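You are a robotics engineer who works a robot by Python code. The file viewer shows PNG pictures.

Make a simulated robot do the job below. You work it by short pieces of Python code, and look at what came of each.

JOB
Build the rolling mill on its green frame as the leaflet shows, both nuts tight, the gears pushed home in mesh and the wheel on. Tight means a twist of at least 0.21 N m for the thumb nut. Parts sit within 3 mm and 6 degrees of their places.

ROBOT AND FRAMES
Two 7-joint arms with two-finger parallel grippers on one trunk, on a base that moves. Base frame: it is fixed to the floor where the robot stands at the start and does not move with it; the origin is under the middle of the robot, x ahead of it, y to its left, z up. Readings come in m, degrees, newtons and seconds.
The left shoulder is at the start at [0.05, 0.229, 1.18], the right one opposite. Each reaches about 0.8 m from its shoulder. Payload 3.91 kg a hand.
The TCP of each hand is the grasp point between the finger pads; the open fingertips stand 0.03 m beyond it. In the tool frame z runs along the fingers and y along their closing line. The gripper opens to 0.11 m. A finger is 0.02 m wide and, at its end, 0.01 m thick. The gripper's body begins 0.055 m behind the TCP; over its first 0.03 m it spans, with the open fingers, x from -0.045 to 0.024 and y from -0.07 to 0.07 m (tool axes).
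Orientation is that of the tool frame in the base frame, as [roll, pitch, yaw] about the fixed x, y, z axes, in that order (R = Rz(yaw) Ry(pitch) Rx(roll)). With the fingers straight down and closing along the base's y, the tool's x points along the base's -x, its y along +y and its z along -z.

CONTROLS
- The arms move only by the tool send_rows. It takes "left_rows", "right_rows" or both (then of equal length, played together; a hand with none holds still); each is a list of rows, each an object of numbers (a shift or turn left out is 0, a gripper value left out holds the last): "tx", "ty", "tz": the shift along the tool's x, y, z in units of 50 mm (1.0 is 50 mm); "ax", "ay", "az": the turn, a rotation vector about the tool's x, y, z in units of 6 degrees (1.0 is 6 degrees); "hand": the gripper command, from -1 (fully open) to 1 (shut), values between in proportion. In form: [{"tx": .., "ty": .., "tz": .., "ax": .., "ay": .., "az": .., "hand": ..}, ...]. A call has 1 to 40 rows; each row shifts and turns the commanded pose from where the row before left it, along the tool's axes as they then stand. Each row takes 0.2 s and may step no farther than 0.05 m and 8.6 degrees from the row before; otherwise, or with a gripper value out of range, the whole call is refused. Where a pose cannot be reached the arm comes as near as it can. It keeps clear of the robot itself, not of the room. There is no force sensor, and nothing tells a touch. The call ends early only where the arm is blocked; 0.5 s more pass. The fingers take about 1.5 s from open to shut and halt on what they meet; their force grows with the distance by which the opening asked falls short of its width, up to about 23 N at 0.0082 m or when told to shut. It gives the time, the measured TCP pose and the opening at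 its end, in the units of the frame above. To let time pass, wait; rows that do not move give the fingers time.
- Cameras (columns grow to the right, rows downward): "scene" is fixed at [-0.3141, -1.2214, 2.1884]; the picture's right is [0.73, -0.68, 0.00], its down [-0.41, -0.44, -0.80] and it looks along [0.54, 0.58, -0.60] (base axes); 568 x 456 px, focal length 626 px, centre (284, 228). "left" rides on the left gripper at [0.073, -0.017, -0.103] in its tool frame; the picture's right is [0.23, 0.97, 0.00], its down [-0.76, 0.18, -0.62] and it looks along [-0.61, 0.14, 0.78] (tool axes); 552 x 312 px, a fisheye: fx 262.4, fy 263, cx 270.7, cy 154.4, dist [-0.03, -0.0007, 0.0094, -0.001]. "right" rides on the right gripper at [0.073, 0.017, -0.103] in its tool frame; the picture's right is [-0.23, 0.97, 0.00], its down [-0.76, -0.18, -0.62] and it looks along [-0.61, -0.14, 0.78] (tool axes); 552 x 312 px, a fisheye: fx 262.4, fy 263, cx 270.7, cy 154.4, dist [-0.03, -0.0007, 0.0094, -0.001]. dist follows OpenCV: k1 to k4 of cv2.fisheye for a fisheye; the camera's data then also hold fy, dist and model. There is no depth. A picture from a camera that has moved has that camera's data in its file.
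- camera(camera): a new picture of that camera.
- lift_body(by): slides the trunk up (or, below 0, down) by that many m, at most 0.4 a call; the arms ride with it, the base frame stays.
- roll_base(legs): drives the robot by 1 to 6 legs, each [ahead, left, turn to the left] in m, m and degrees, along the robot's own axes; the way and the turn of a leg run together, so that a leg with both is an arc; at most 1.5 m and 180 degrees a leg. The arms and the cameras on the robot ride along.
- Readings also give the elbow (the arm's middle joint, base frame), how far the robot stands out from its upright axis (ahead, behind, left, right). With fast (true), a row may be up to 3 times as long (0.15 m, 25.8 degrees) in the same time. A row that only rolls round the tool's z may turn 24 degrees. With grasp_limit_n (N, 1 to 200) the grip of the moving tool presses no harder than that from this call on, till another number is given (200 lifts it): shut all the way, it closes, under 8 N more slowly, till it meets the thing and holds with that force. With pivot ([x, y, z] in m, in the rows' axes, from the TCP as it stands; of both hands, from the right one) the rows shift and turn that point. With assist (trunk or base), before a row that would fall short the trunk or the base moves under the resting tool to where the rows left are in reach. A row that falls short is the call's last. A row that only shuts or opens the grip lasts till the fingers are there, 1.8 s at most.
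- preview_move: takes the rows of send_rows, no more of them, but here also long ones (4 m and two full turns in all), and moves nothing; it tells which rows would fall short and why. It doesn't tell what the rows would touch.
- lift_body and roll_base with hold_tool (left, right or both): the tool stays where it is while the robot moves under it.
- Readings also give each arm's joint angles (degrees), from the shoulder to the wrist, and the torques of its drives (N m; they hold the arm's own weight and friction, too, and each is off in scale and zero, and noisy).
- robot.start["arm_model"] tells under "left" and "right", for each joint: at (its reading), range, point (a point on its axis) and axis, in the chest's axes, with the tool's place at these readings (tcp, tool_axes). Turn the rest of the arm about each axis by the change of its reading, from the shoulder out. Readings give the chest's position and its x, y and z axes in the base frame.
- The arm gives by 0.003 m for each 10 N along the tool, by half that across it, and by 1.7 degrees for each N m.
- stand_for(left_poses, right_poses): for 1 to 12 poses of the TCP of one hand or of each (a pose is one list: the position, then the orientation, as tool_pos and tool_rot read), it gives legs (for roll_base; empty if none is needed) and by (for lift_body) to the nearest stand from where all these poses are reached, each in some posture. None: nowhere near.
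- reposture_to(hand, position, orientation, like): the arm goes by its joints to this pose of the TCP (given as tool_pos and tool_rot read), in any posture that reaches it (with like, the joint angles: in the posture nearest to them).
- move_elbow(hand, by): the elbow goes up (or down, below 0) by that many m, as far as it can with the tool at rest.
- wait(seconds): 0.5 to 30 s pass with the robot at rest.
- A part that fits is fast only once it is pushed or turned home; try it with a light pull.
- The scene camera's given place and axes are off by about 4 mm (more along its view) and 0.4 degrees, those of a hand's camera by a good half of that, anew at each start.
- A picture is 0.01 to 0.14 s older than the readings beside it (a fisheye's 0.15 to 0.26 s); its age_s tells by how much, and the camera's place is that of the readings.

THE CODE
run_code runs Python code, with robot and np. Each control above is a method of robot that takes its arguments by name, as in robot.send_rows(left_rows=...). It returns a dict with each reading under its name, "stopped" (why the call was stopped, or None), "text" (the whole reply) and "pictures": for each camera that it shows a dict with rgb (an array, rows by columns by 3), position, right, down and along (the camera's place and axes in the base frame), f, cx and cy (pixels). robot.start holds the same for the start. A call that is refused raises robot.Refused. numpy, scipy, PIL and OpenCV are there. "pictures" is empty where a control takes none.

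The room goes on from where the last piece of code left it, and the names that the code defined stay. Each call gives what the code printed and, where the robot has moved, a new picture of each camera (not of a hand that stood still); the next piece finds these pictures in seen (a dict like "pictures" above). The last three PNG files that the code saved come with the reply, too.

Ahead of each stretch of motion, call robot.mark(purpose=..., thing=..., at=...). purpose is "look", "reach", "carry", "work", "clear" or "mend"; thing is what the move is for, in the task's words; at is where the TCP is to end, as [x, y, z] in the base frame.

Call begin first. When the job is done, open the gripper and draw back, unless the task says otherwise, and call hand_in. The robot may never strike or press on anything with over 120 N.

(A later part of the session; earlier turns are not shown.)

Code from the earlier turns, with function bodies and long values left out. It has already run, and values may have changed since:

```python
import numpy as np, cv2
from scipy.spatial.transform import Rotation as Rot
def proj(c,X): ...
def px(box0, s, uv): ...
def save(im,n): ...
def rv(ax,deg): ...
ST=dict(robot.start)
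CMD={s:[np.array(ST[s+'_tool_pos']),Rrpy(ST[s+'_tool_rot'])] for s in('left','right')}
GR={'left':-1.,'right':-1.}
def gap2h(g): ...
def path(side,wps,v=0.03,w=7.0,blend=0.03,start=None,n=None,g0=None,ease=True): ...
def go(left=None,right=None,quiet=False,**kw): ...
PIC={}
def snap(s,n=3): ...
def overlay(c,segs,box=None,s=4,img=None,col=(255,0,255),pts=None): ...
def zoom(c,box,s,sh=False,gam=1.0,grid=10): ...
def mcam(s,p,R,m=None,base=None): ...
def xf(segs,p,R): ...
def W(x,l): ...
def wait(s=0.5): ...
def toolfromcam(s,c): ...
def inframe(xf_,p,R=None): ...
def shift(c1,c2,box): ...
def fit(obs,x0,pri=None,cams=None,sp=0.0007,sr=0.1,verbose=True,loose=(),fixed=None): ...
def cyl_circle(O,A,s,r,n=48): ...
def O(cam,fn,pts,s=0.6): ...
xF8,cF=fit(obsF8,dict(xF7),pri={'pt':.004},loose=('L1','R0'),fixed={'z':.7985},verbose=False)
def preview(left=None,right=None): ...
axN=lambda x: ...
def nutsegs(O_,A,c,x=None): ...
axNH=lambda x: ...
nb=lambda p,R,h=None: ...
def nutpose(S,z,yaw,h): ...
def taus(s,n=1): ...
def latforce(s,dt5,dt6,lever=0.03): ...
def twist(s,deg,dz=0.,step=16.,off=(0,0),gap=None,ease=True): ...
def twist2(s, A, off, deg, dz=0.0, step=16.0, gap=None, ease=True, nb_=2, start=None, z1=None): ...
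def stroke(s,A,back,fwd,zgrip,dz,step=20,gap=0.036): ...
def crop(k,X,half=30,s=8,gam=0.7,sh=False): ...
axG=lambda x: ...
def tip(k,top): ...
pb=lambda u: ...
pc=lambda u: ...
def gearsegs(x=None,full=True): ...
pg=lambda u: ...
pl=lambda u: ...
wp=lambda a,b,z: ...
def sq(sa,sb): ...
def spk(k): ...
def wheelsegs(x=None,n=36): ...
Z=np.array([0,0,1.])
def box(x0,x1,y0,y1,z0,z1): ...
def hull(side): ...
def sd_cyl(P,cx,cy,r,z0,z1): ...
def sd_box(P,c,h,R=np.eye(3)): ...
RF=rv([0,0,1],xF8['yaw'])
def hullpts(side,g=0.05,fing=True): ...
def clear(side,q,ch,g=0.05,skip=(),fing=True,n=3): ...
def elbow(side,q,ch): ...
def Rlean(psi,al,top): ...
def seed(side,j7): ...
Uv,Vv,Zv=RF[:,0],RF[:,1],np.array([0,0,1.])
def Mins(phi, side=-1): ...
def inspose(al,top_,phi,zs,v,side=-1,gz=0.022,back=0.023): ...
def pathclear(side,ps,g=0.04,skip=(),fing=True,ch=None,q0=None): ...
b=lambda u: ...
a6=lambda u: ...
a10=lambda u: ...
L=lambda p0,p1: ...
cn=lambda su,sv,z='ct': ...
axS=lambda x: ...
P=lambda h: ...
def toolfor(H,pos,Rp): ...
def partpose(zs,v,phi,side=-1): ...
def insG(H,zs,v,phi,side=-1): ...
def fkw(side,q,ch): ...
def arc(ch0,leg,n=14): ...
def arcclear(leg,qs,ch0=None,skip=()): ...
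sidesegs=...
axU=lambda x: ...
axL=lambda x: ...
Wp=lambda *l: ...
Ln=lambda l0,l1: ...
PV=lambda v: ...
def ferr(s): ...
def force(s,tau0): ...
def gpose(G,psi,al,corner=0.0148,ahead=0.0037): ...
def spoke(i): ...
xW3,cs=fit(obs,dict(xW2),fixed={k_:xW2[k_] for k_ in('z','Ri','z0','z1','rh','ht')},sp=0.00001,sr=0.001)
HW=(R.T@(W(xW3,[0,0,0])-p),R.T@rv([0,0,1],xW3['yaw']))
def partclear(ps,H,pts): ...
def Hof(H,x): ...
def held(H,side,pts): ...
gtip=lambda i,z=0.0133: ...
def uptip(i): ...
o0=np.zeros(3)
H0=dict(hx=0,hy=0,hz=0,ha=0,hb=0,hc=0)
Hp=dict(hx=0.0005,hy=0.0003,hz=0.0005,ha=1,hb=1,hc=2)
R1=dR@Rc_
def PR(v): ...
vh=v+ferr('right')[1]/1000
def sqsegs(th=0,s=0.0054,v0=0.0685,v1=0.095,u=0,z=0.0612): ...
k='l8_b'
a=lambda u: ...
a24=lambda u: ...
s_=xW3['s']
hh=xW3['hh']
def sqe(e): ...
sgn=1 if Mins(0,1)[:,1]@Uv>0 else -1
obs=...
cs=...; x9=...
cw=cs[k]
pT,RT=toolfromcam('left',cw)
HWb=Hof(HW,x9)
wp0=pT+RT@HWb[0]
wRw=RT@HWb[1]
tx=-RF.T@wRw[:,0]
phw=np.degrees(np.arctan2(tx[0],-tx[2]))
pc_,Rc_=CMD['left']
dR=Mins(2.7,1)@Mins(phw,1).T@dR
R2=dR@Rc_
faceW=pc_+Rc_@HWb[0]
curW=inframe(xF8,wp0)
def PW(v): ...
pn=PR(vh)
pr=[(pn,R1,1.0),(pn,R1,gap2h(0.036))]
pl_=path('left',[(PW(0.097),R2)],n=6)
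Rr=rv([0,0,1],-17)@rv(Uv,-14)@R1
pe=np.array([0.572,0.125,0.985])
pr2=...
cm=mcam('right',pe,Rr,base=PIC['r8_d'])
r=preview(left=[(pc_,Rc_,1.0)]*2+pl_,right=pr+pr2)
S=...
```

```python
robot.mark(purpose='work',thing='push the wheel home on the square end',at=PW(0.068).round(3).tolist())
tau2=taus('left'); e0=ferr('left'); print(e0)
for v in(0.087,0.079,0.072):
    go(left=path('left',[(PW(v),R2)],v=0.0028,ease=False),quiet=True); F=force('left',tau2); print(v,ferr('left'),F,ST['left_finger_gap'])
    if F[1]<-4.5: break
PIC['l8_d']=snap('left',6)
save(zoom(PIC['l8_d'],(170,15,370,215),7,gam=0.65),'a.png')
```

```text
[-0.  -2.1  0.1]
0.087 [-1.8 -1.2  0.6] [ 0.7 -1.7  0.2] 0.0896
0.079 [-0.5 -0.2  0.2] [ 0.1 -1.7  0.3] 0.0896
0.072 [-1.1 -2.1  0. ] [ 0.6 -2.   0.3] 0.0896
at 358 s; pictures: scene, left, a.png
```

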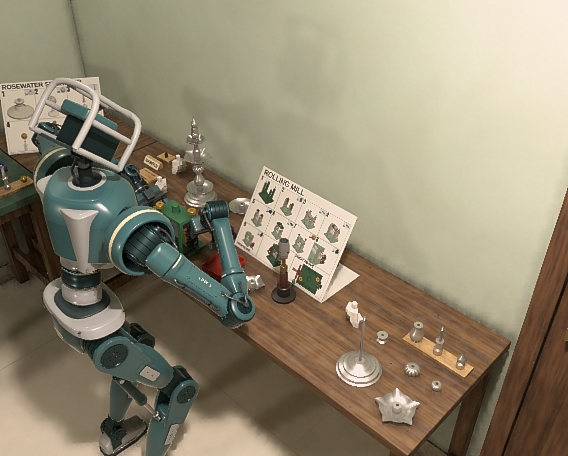

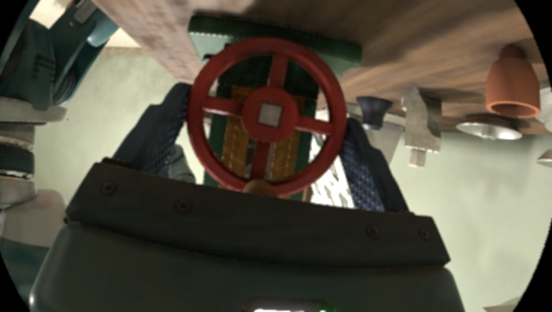

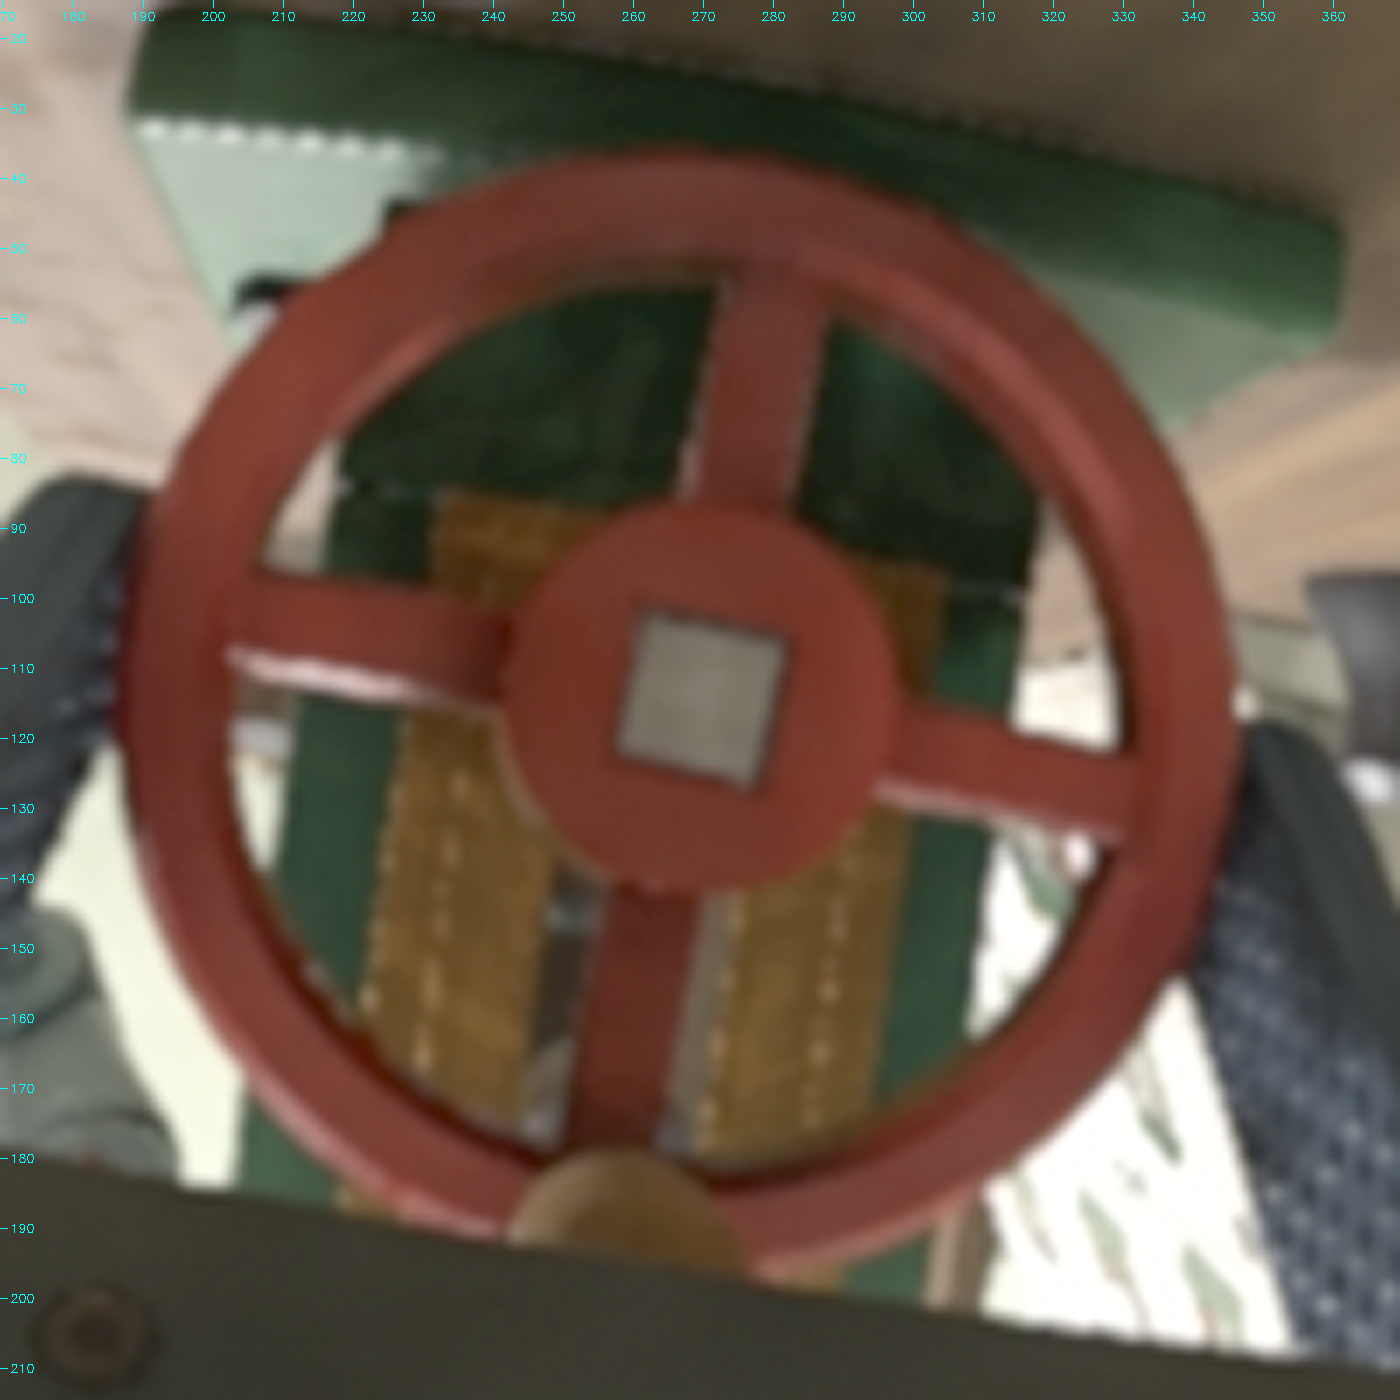

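```python
for v in(0.067,0.063,0.0595):
    go(left=path('left',[(PW(v),R2)],n=2,ease=False),quiet=True); F=force('left',tau2); print(v,ferr('left'),F,ST['left_finger_gap'],'face v',round(v+ferr('left')[1]/1000,4))
    PIC['l8_p%d'%round(v*1000)]=snap('left',3)
    if F[1]<-19: break
vw=v+ferr('left')[1]/1000+0.0014
PIC['l8_e']=snap('left',4)
robot.mark(purpose='work',thing='try the wheel with a light pull',at=PW(0.068).round(3).tolist())
go(left=path('left',[(PW(vw+0.002),R2)],n=4,ease=False),quiet=True); wait(); F=force('left',tau2); print(vw,ferr('left'),F,'face v',round(vw+0.002+ferr('left')[1]/1000,4))
PIC['l8_f']=snap('left',4)
save(np.hstack([zoom(PIC[k],(170,5,370,205),4.5 if False else 5,gam=0.65) for k in('l8_e','l8_f')]),'a.png')
for k in[k for k in PIC if k.startswith('l8_p')]+['l8_d','l8_f']:
    try: print(k,shift(PIC['l8_e'],PIC[k],(180,8,215,45)),shift(PIC['l8_e'],PIC[k],(342,38,372,72)),shift(PIC['l8_e'],PIC[k],(250,95,290,135)))
    except Exception as e: print(k,'n/a')
```

```text
0.067 [-1.   3.8  0.1] [  1.6 -10.4  -0.7] 0.0896 face v 0.0708
0.063 [-0.1  4.   0.5] [  0.7 -13.6  -0.8] 0.0896 face v 0.067
0.0595 [0.2 6.1 0.5] [  1.4 -15.3   0.2] 0.09 face v 0.0656
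0.06699999999999999 [-0.2 -1.   0.4] [-2.6  0.8  0.1] face v 0.068
l8_p67 (array([2.13, 2.58]), 0.996) (array([-0.95,  1.43]), 0.998) (array([-0.66,  0.68]), 0.996)
l8_p63 (array([0.6, 1.3]), 0.997) (array([-0.7 ,  0.71]), 0.999) (array([-0.36,  0.43]), 0.998)
l8_p60 (array([-0.02,  0.02]), 1.0) (array([-0.03, -0.01]), 1.0) (array([-0.01, -0.  ]), 1.0)
l8_d (array([2.37, 3.45]), 0.994) (array([-1.63,  1.8 ]), 0.998) (array([-1.  ,  0.78]), 0.98)
l8_f (array([0.59, 0.7 ]), 0.998) (array([ 0.01, -0.14]), 0.999) (array([-0.35,  0.33]), 0.975)
at 361 s; pictures: scene, a.png
```

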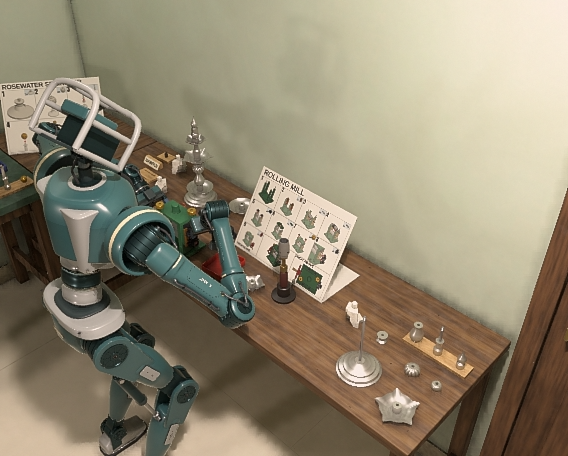

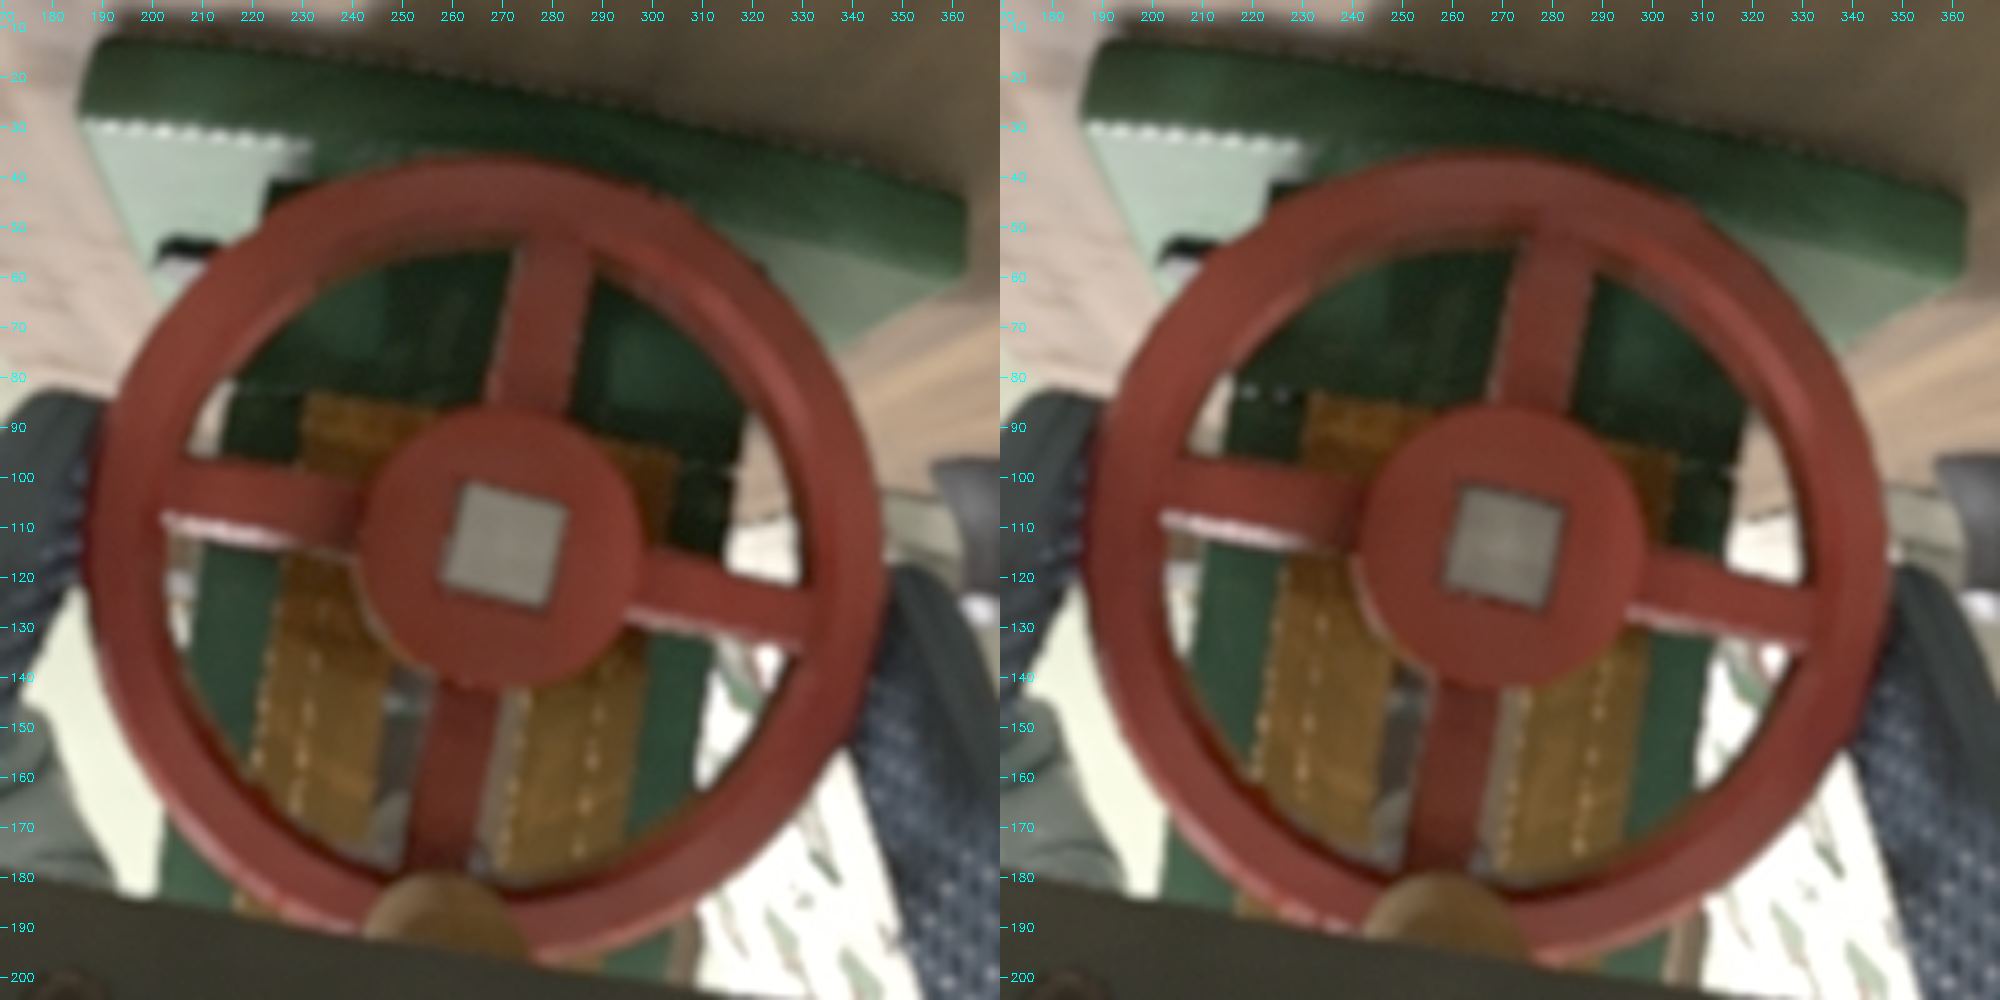

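```python
robot.mark(purpose='work',thing='push the wheel home on the square end',at=PW(0.066).round(3).tolist())
def adv(k):
    a_,b_=shift(PIC['l8_e'],PIC[k],(180,8,215,45))[0],shift(PIC['l8_e'],PIC[k],(342,38,372,72))[0]; return round(float((b_-a_)@np.array([0.985,0.17])/165*155),2)
for v,n in((0.058,4),(0.0555,2)):
    go(left=path('left',[(PW(v),R2)],n=n,ease=False),quiet=True); F=force('left',tau2); PIC['l8_g']=snap('left',4)
    print(v,ferr('left'),F,ST['left_finger_gap'],'face v',round(v+ferr('left')[1]/1000,4),'advance mm',adv('l8_g'))
robot.mark(purpose='work',thing='try the wheel with a light pull',at=PW(0.068).round(3).tolist())
go(left=path('left',[(PW(0.0695),R2)],n=5,ease=False),quiet=True); wait(); F=force('left',tau2); PIC['l8_h']=snap('left',4); print(ferr('left'),F,'advance mm',adv('l8_h'))
PIC['r8_f']=snap('right',6)
save(np.hstack([zoom(PIC[k],(235,78,305,148),14,gam=0.65) for k in('l8_g','l8_h')]),'a.png')
print('gears moved?',shift(PIC['r8_e'],PIC['r8_f'],(254,44,280,68)),shift(PIC['r8_e'],PIC['r8_f'],(259,76,285,100)),shift(PIC['r8_e'],PIC['r8_f'],(300,25,335,62)))
```

```text
0.058 [-1.   5.8 -0.5] [  0.1 -13.4  -0. ] 0.0903 face v 0.0638 advance mm 0.9
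0.0555 [-0.3  5.6  1. ] [  0.  -15.2  -1.3] 0.0903 face v 0.0611 advance mm 3.98
[-0.7 -1.5  1. ] [-0.1  0.5 -3. ] advance mm -0.59
gears moved? (array([-0.78, -1.37]), 0.949) (array([-0.51, -1.4 ]), 0.971) (array([0.01, 0.  ]), 0.997)
at 365 s; pictures: scene, a.png
```

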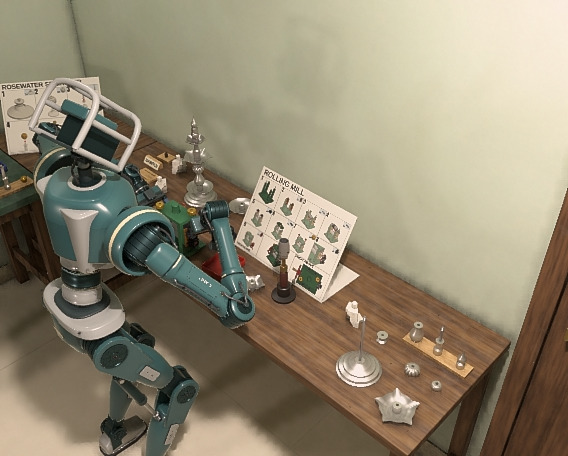

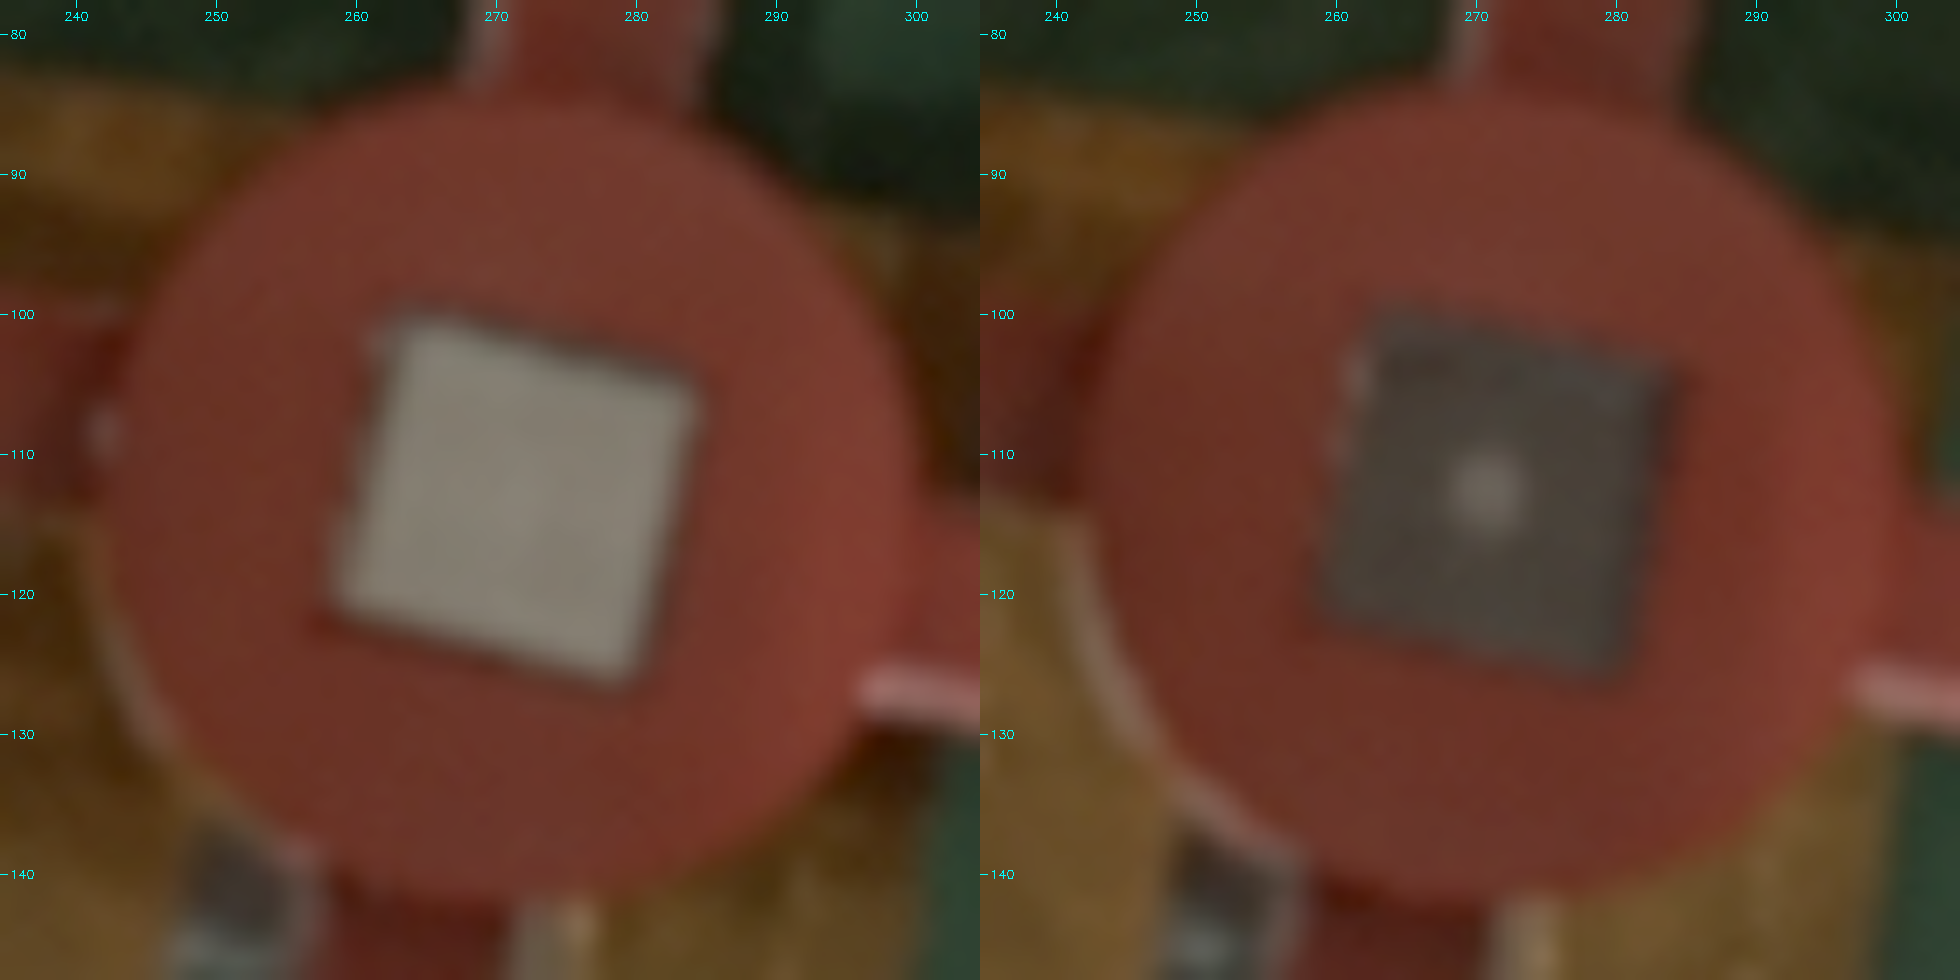

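```python
save(np.hstack([zoom(PIC[k],(240,30,350,170),9,gam=0.5) for k in('r8_e','r8_f')]),'a.png')
save(np.hstack([zoom(PIC[k],(170,5,370,205),5,gam=0.65) for k in('l8_g','l8_h')]),'b.png')
for nm,bx in[('cap',(262,128,318,150)),('nut',(260,144,292,168)),('block',(266,108,312,132)),('plate',(224,38,256,62)),('bearing edge',(290,70,312,110)),('tray',(150,10,200,42))]:
    print(nm,shift(PIC['r8_e'],PIC['r8_f'],bx))
```

```text
cap (array([-0.08, -0.02]), 0.991)
nut (array([ 0.07, -0.05]), 0.996)
block (array([-0.33, -0.14]), 0.979)
plate (array([-0.02,  0.02]), 0.997)
bearing edge (array([-0.16, -0.42]), 0.975)
tray (array([0.03, 0.03]), 0.999)
at 365 s; pictures: a.png, b.png
```

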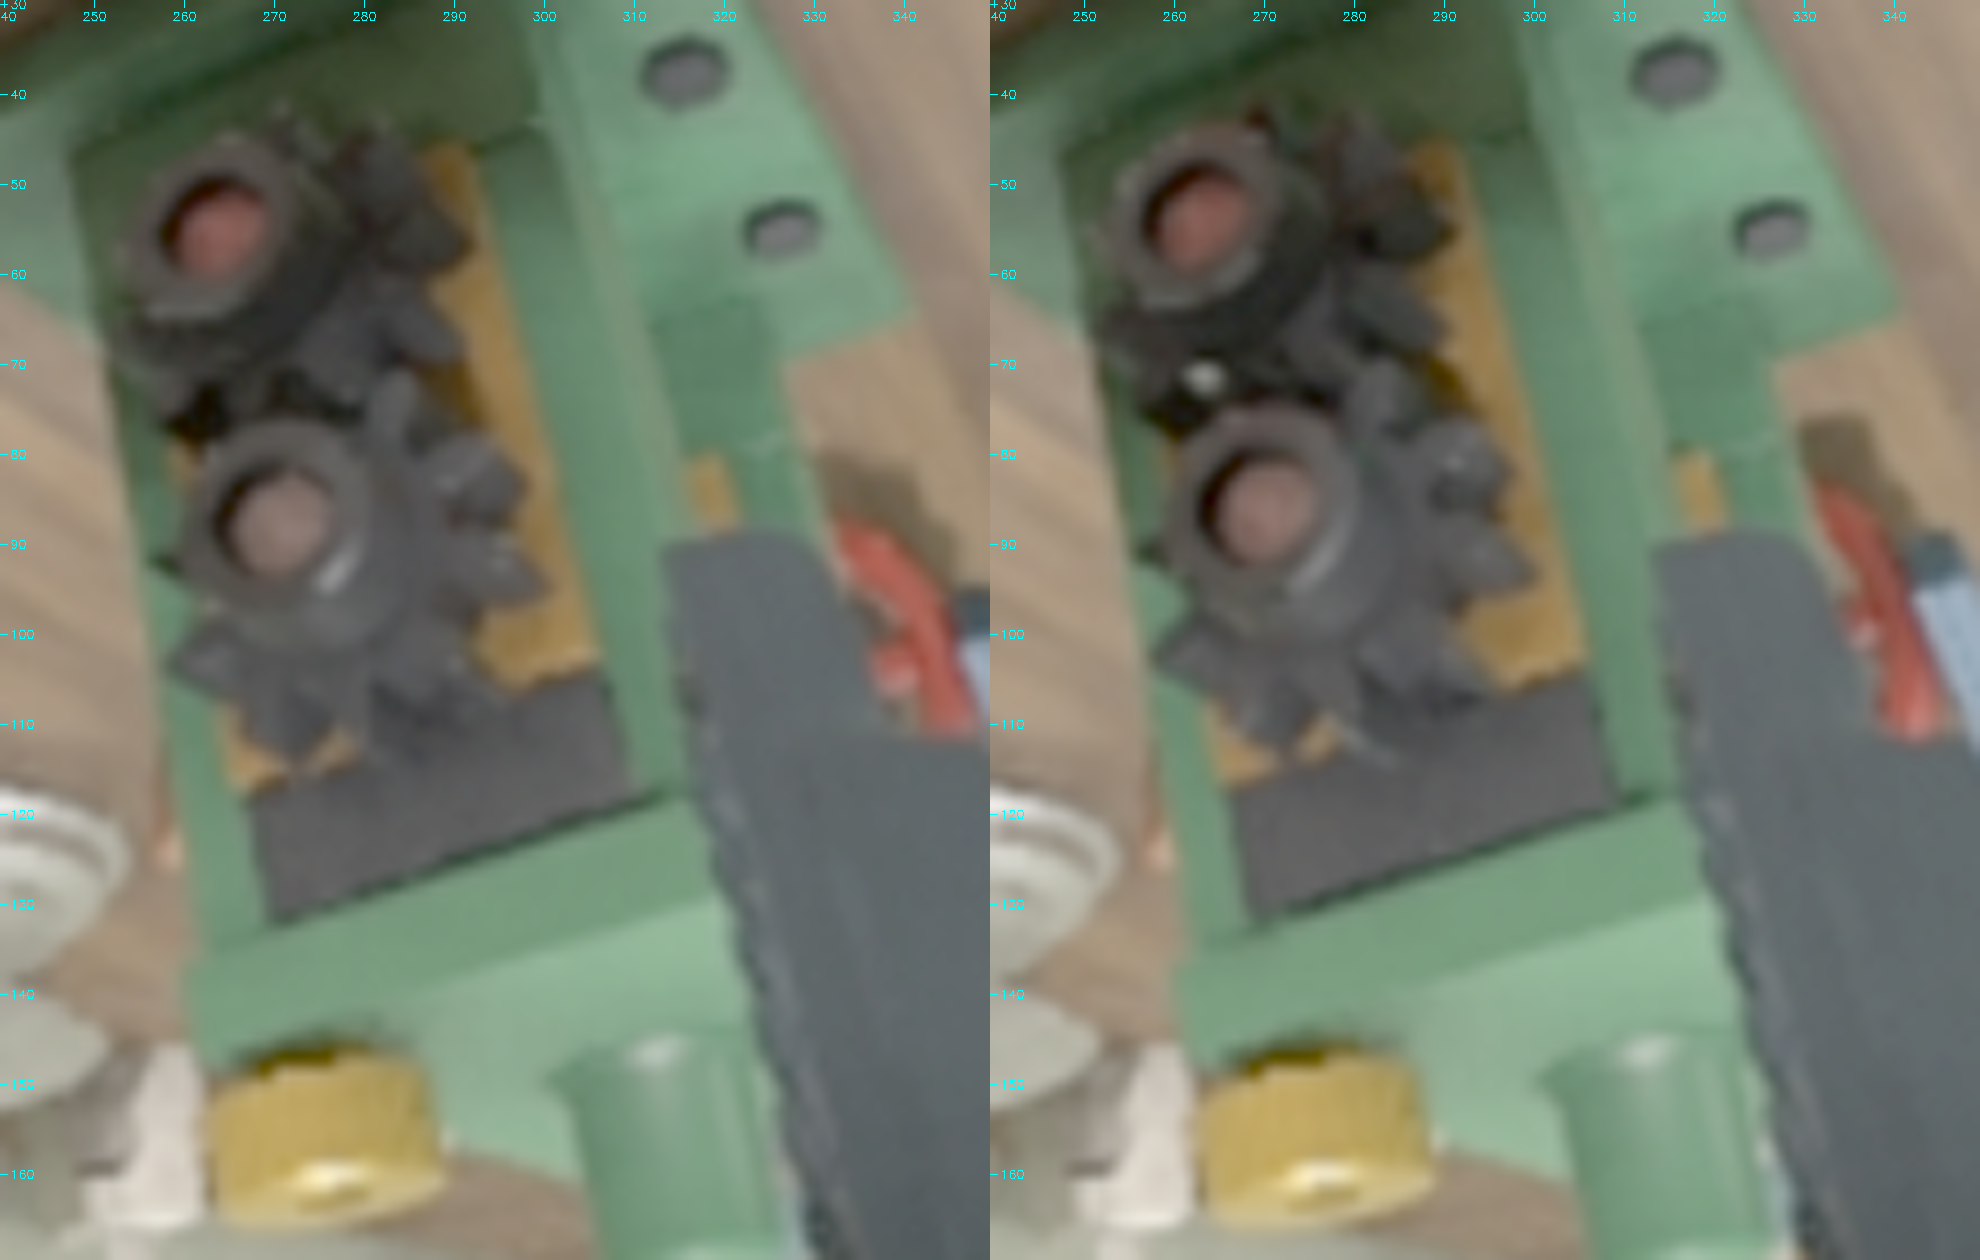

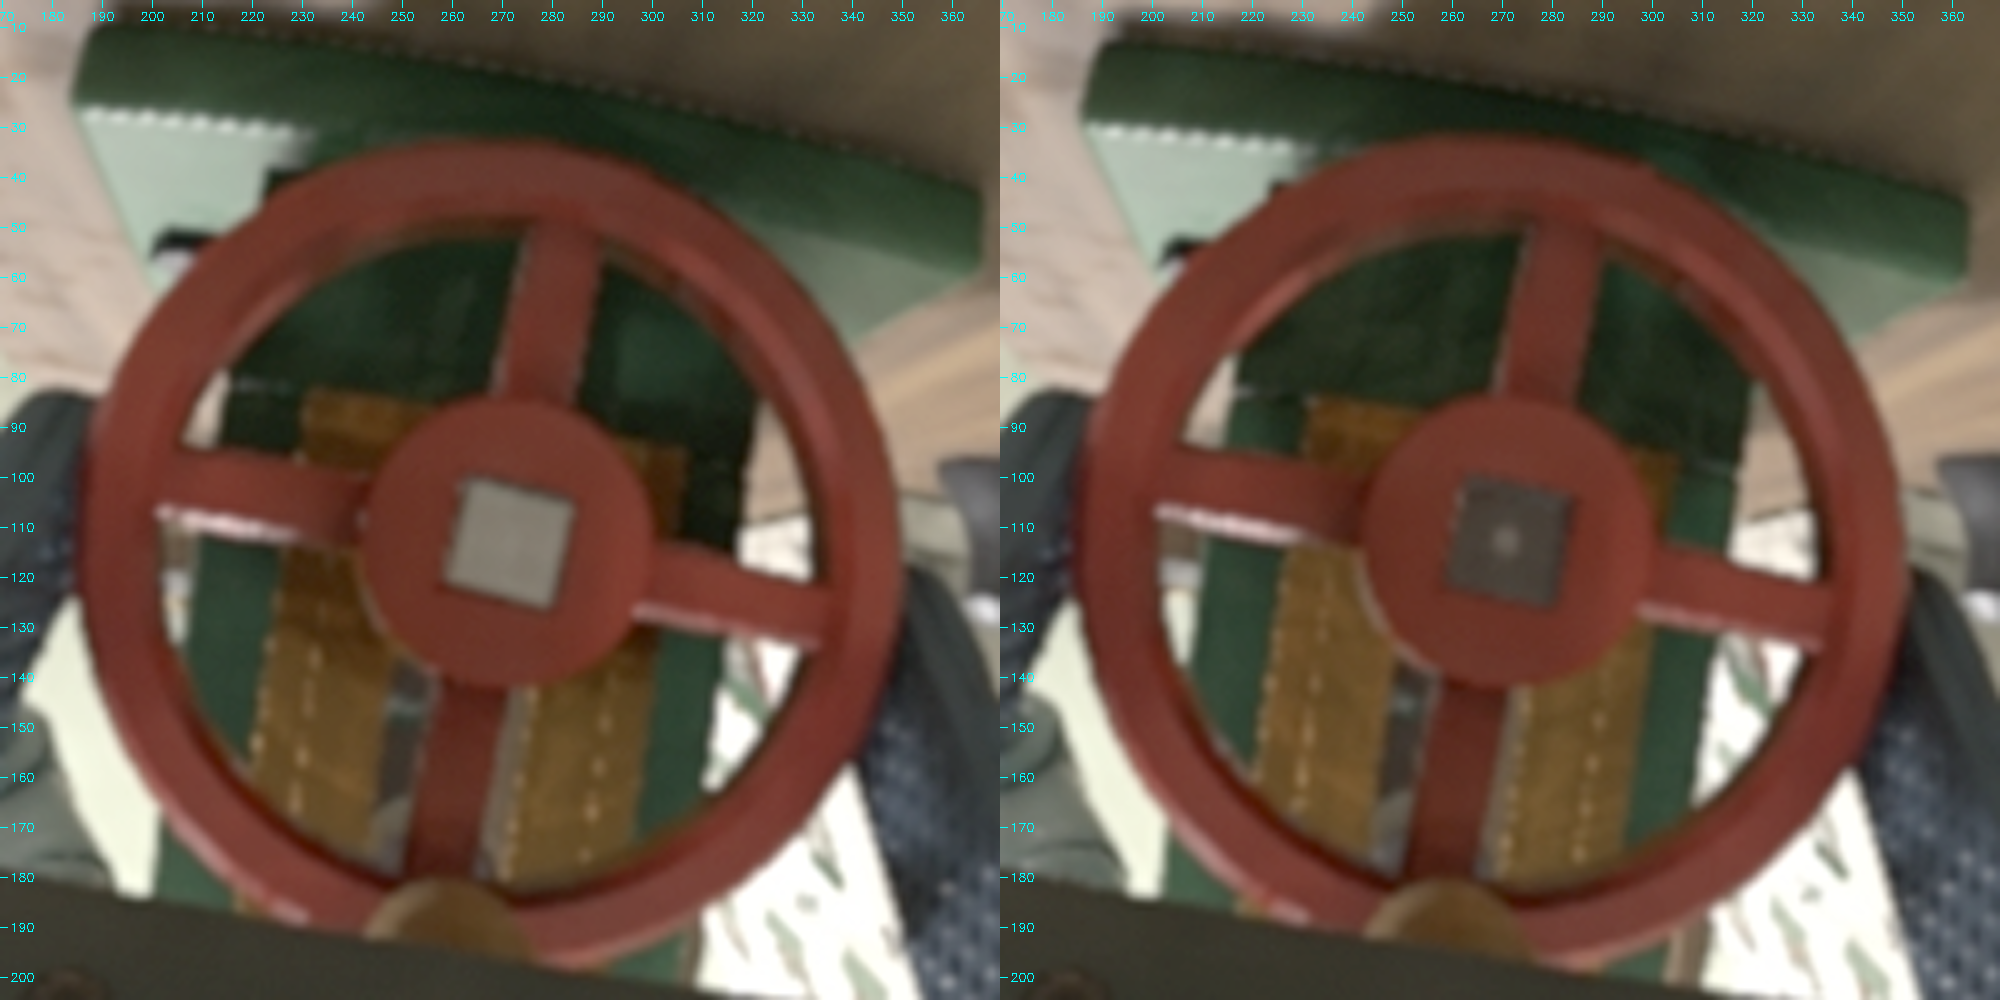

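```python
robot.mark(purpose='mend',thing='wheel',at=PW(0.093).round(3).tolist())
go(left=path('left',[(PW(0.0935),R2)],v=0.007)); wait(); print(ferr('left'),force('left',tau2))
PIC['l8_i']=snap('left',10); PIC['r8_g']=snap('right',6)
print('gears',shift(PIC['r8_e'],PIC['r8_g'],(254,44,280,68)),shift(PIC['r8_e'],PIC['r8_g'],(259,76,285,100)))
def enh(k,bx,s):
    im=PIC[k]['rgb'][bx[1]:bx[3],bx[0]:bx[2]].astype(float); g=im[...,1]; g=np.clip((g-15)/(np.percentile(g,99.5)-15),0,1)
    return cv2.cvtColor((255*cv2.resize(g,None,fx=s,fy=s,interpolation=cv2.INTER_CUBIC).clip(0,1)).astype(np.uint8),cv2.COLOR_GRAY2RGB)
save(np.hstack([enh(k,(252,94,290,132),24) for k in('l8_c','l8_i')]),'a.png')
save(np.hstack([zoom(PIC[k],(170,5,370,205),5,gam=0.65) for k in('l8_c','l8_i')]),'b.png')
for bx in[(190,24,222,52),(325,48,356,78),(212,125,240,160),(280,135,305,165),(250,95,290,135)]:
    try: print(bx,shift(PIC['l8_c'],PIC['l8_i'],bx))
    except Exception: print(bx,'n/a')
```

```text
left t 366.3 pos [0.5871 0.4416 0.8766] err mm [-0.8 -0.5 -0.1] rot err [-0.12  0.07 -0.22] gap 0.0897 
   q [77.7, 78.6, -114.8, 107.1, -31.1, 41.9, 72.7] tau [11.98, 3.29, 8.86, 3.02, 1.19, 0.63, 0.12]
   chest [0.2293, 0.1902, 1.1816] base [0.2316, 0.1914, -0.5]
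[-0.8 -0.7  0.1] [ 0.1 -0.6 -0.4]
gears (array([-0.89, -1.39]), 0.952) (array([-0.49, -1.43]), 0.972)
(190, 24, 222, 52) (array([-1.34, -1.05]), 0.981)
(325, 48, 356, 78) (array([5.84, 0.6 ]), 0.963)
(212, 125, 240, 160) (array([-0.08,  1.37]), 0.975)
(280, 135, 305, 165) (array([1.14, 2.29]), 0.991)
(250, 95, 290, 135) (array([ 2.28, -1.18]), 0.847)
at 367 s; pictures: scene, left, a.png, b.png
```

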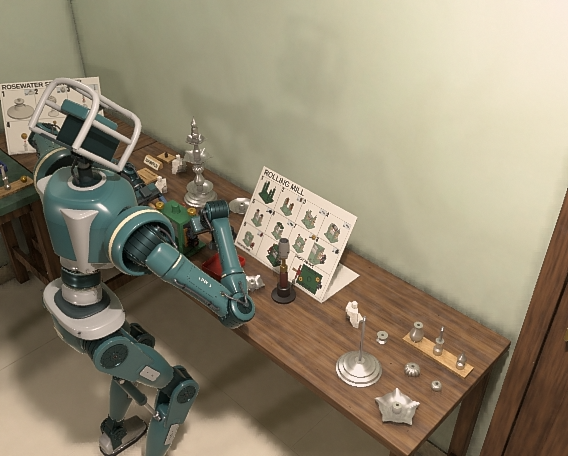

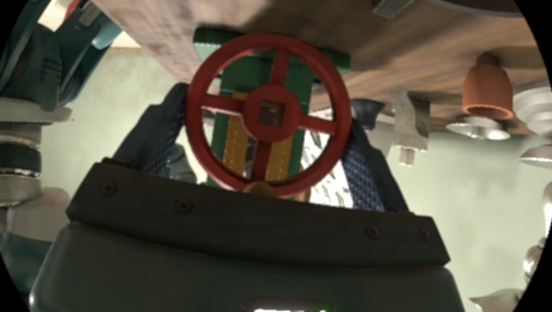

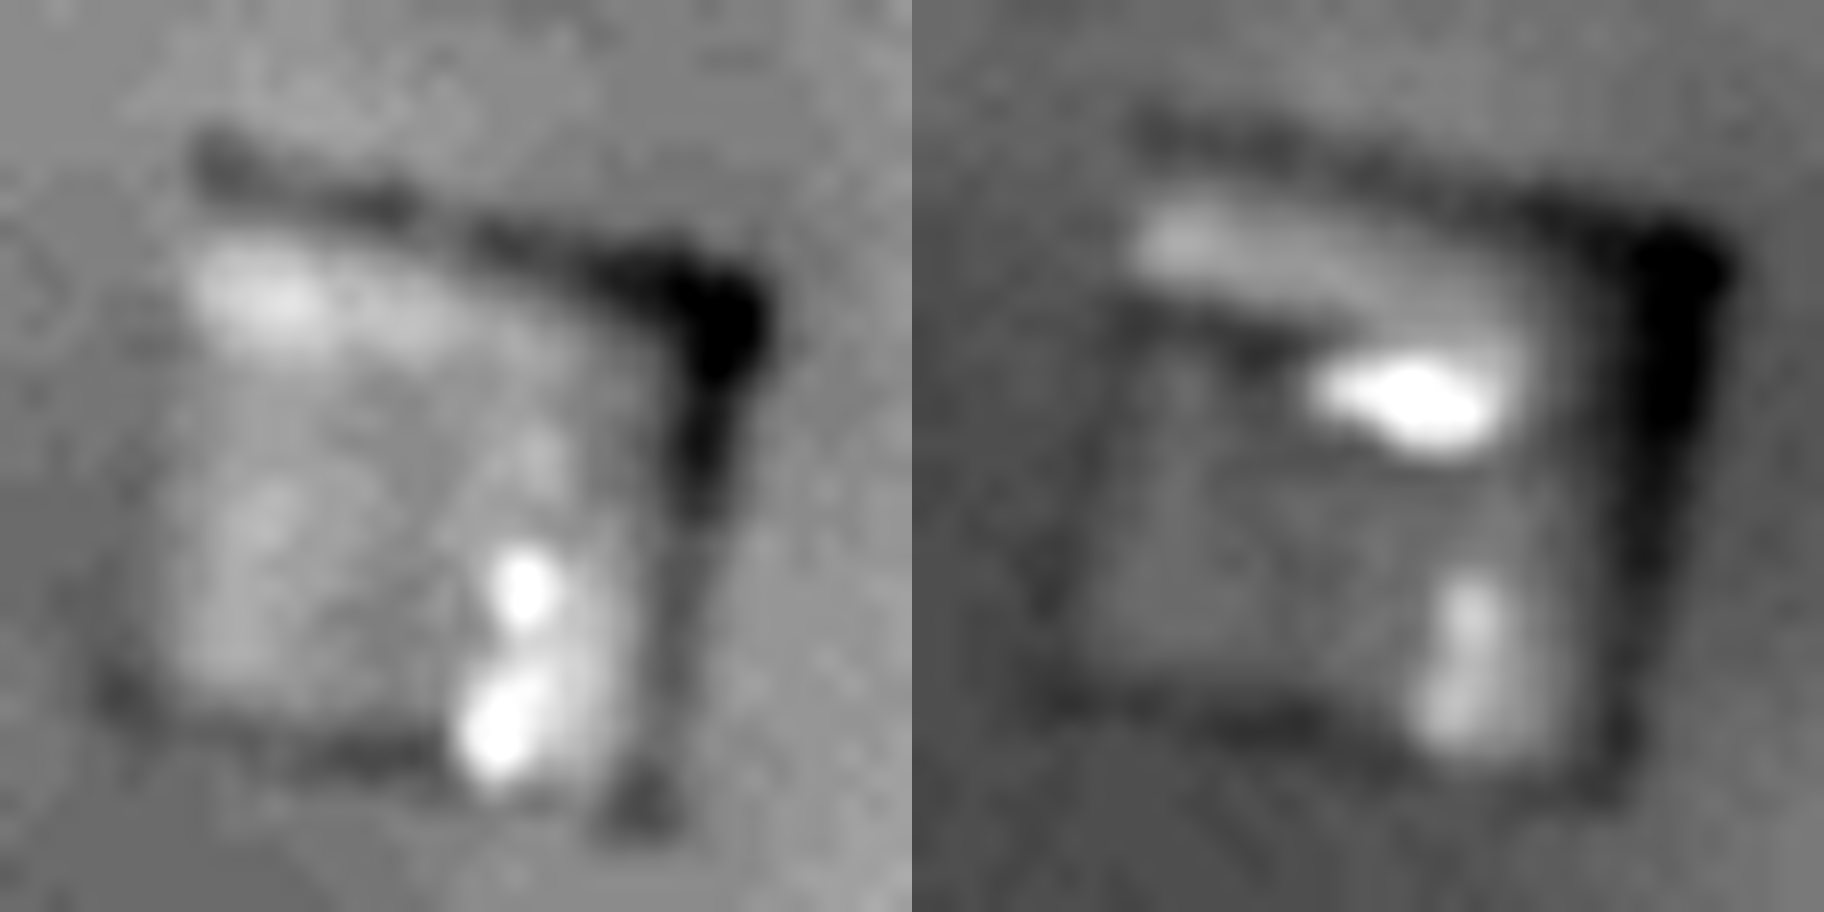

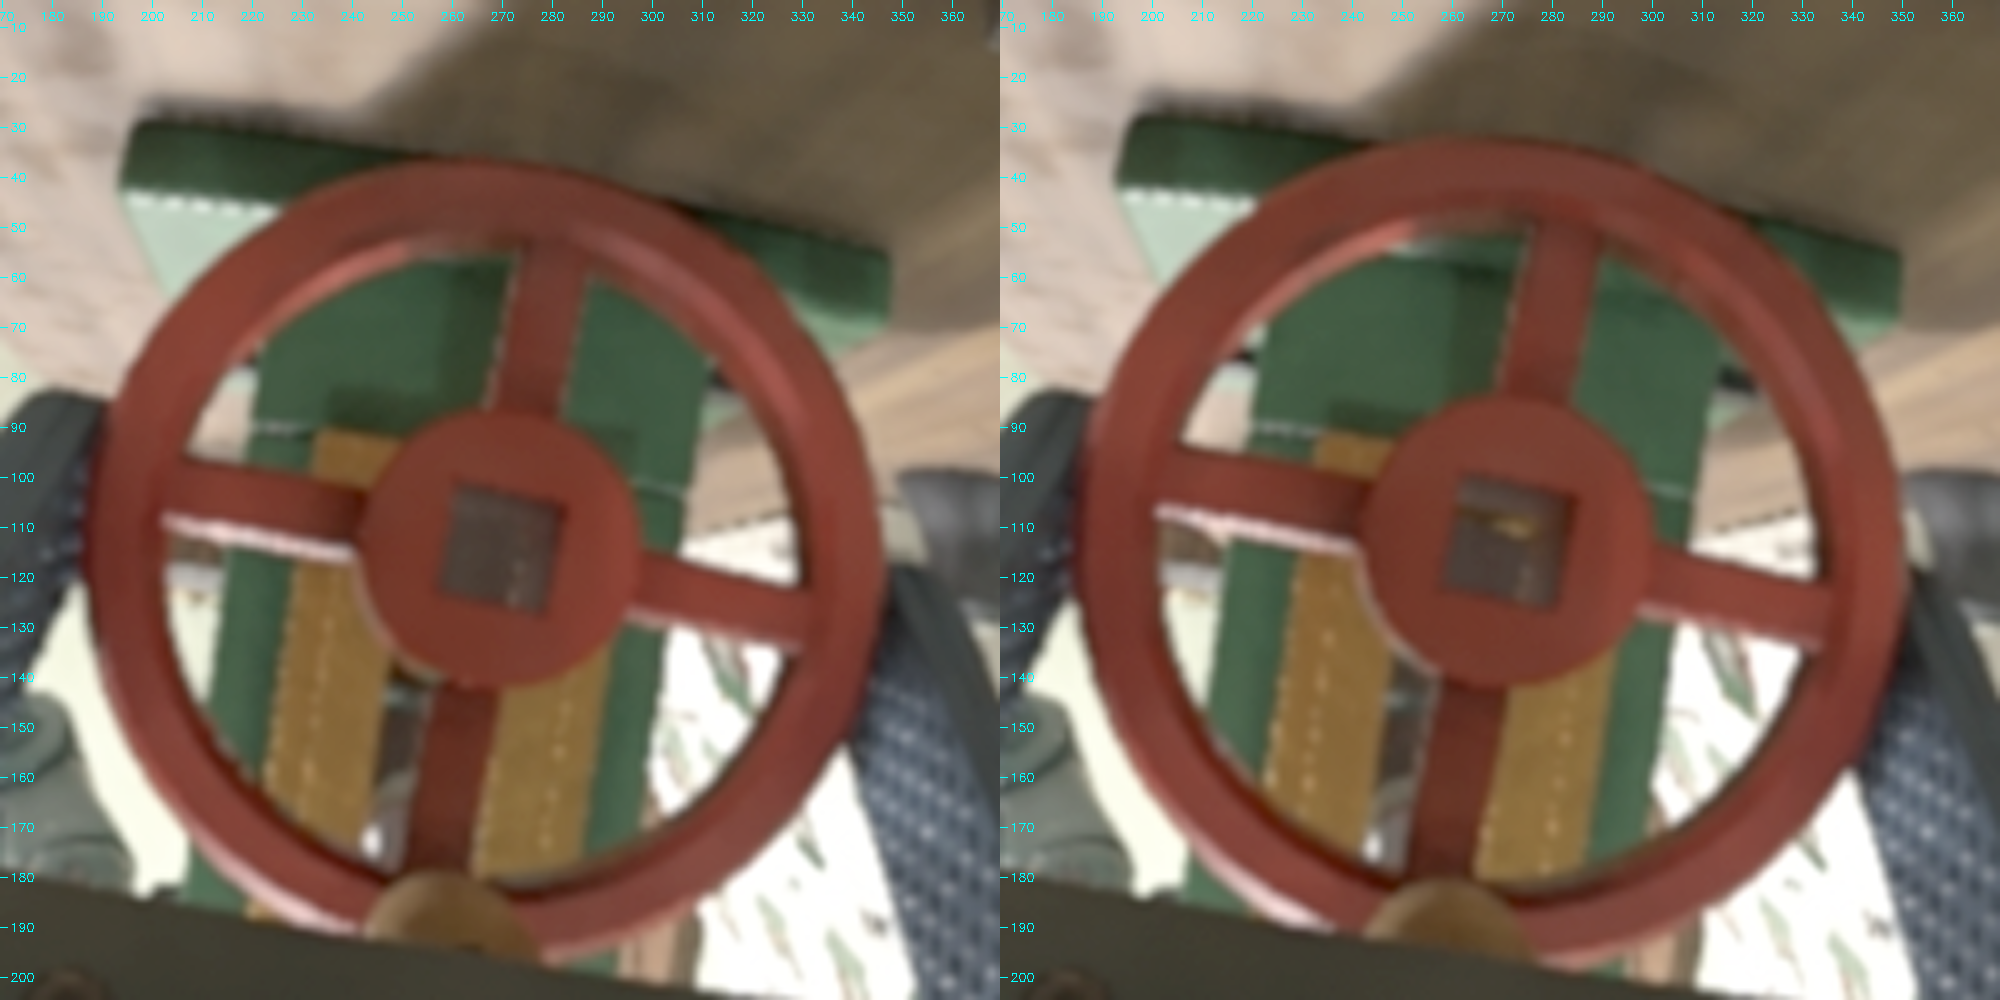

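```python
import inspect
print(CMD['left'], GR)
print(R2)
print(ferr('left'))
print([k for k in PIC if k.startswith('l8') or k.startswith('r8')])
```

```text
[array([0.58792121, 0.44209514, 0.87665046]), array([[ 0.00483124,  0.9975233 ,  0.07017075],
       [ 0.57239072,  0.05478045, -0.81814911],
       [-0.81996678,  0.04411776, -0.57070842]])] {'left': np.float64(1.0), 'right': np.float64(0.09090909090909083)}
[[ 0.00483124  0.9975233   0.07017075]
 [ 0.57239072  0.05478045 -0.81814911]
 [-0.81996678  0.04411776 -0.57070842]]
[-0.8 -0.7  0.1]
['r8_a', 'l8_a', 'r8_b', 'r8_p66', 'r8_p62', 'r8_p58', 'r8_c', 'r8_d', 'l8_b', 'l8_c', 'r8_e', 'l8_d', 'l8_p67', 'l8_p63', 'l8_p60', 'l8_e', 'l8_f', 'l8_g', 'l8_h', 'r8_f', 'l8_i', 'r8_g']
at 367 s; pictures: none, as the robot has not moved
```

```python
PIC['l8_j']=snap('left',4)
from PIL import Image
Image.fromarray(cv2.resize(PIC['l8_j']['rgb'],None,fx=2,fy=2,interpolation=cv2.INTER_CUBIC)).save('a.png')
for k in ['l8_b','l8_c','l8_d','l8_p67','l8_p63','l8_p60','l8_e','l8_f','l8_g','l8_h','l8_i','l8_j']:
    c=PIC[k]
    print(k, (RF.T@(c['cmd'][0]-PW(0))*1000).round(2), (RF.T@(c['tool'][0]-PW(0))*1000).round(2), round(c['gap'],4))
```

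```text
l8_b [-3.0000e-02  1.1705e+02  6.0000e-02] [ -1.64 118.15  -0.55] 0.0896
l8_c [ 0. 97.  0.] [-4.000e-02  9.491e+01  1.500e-01] 0.0896
l8_d [-0. 72.  0.] [-1.140e+00  6.993e+01  5.000e-02] 0.0896
l8_p67 [ 0. 67.  0.] [-0.99 70.82  0.15] 0.0896
l8_p63 [ 0. 63.  0.] [-0.12 66.96  0.55] 0.0896
l8_p60 [ 0.  59.5  0. ] [ 0.2  65.64  0.55] 0.09
l8_e [ 0.  59.5  0. ] [ 0.2  65.64  0.55] 0.09
l8_f [-0. 69.  0.] [-0.16 67.97  0.45] 0.0897
l8_g [-0.  55.5  0. ] [-0.28 61.06  1.05] 0.0903
l8_h [ 0.  69.5  0. ] [-0.66 68.    1.05] 0.0897
l8_i [ 0.  93.5  0. ] [-0.76 92.85  0.15] 0.0897
l8_j [ 0.  93.5  0. ] [-0.76 92.85  0.15] 0.0897
at 367 s; pictures: a.png
```

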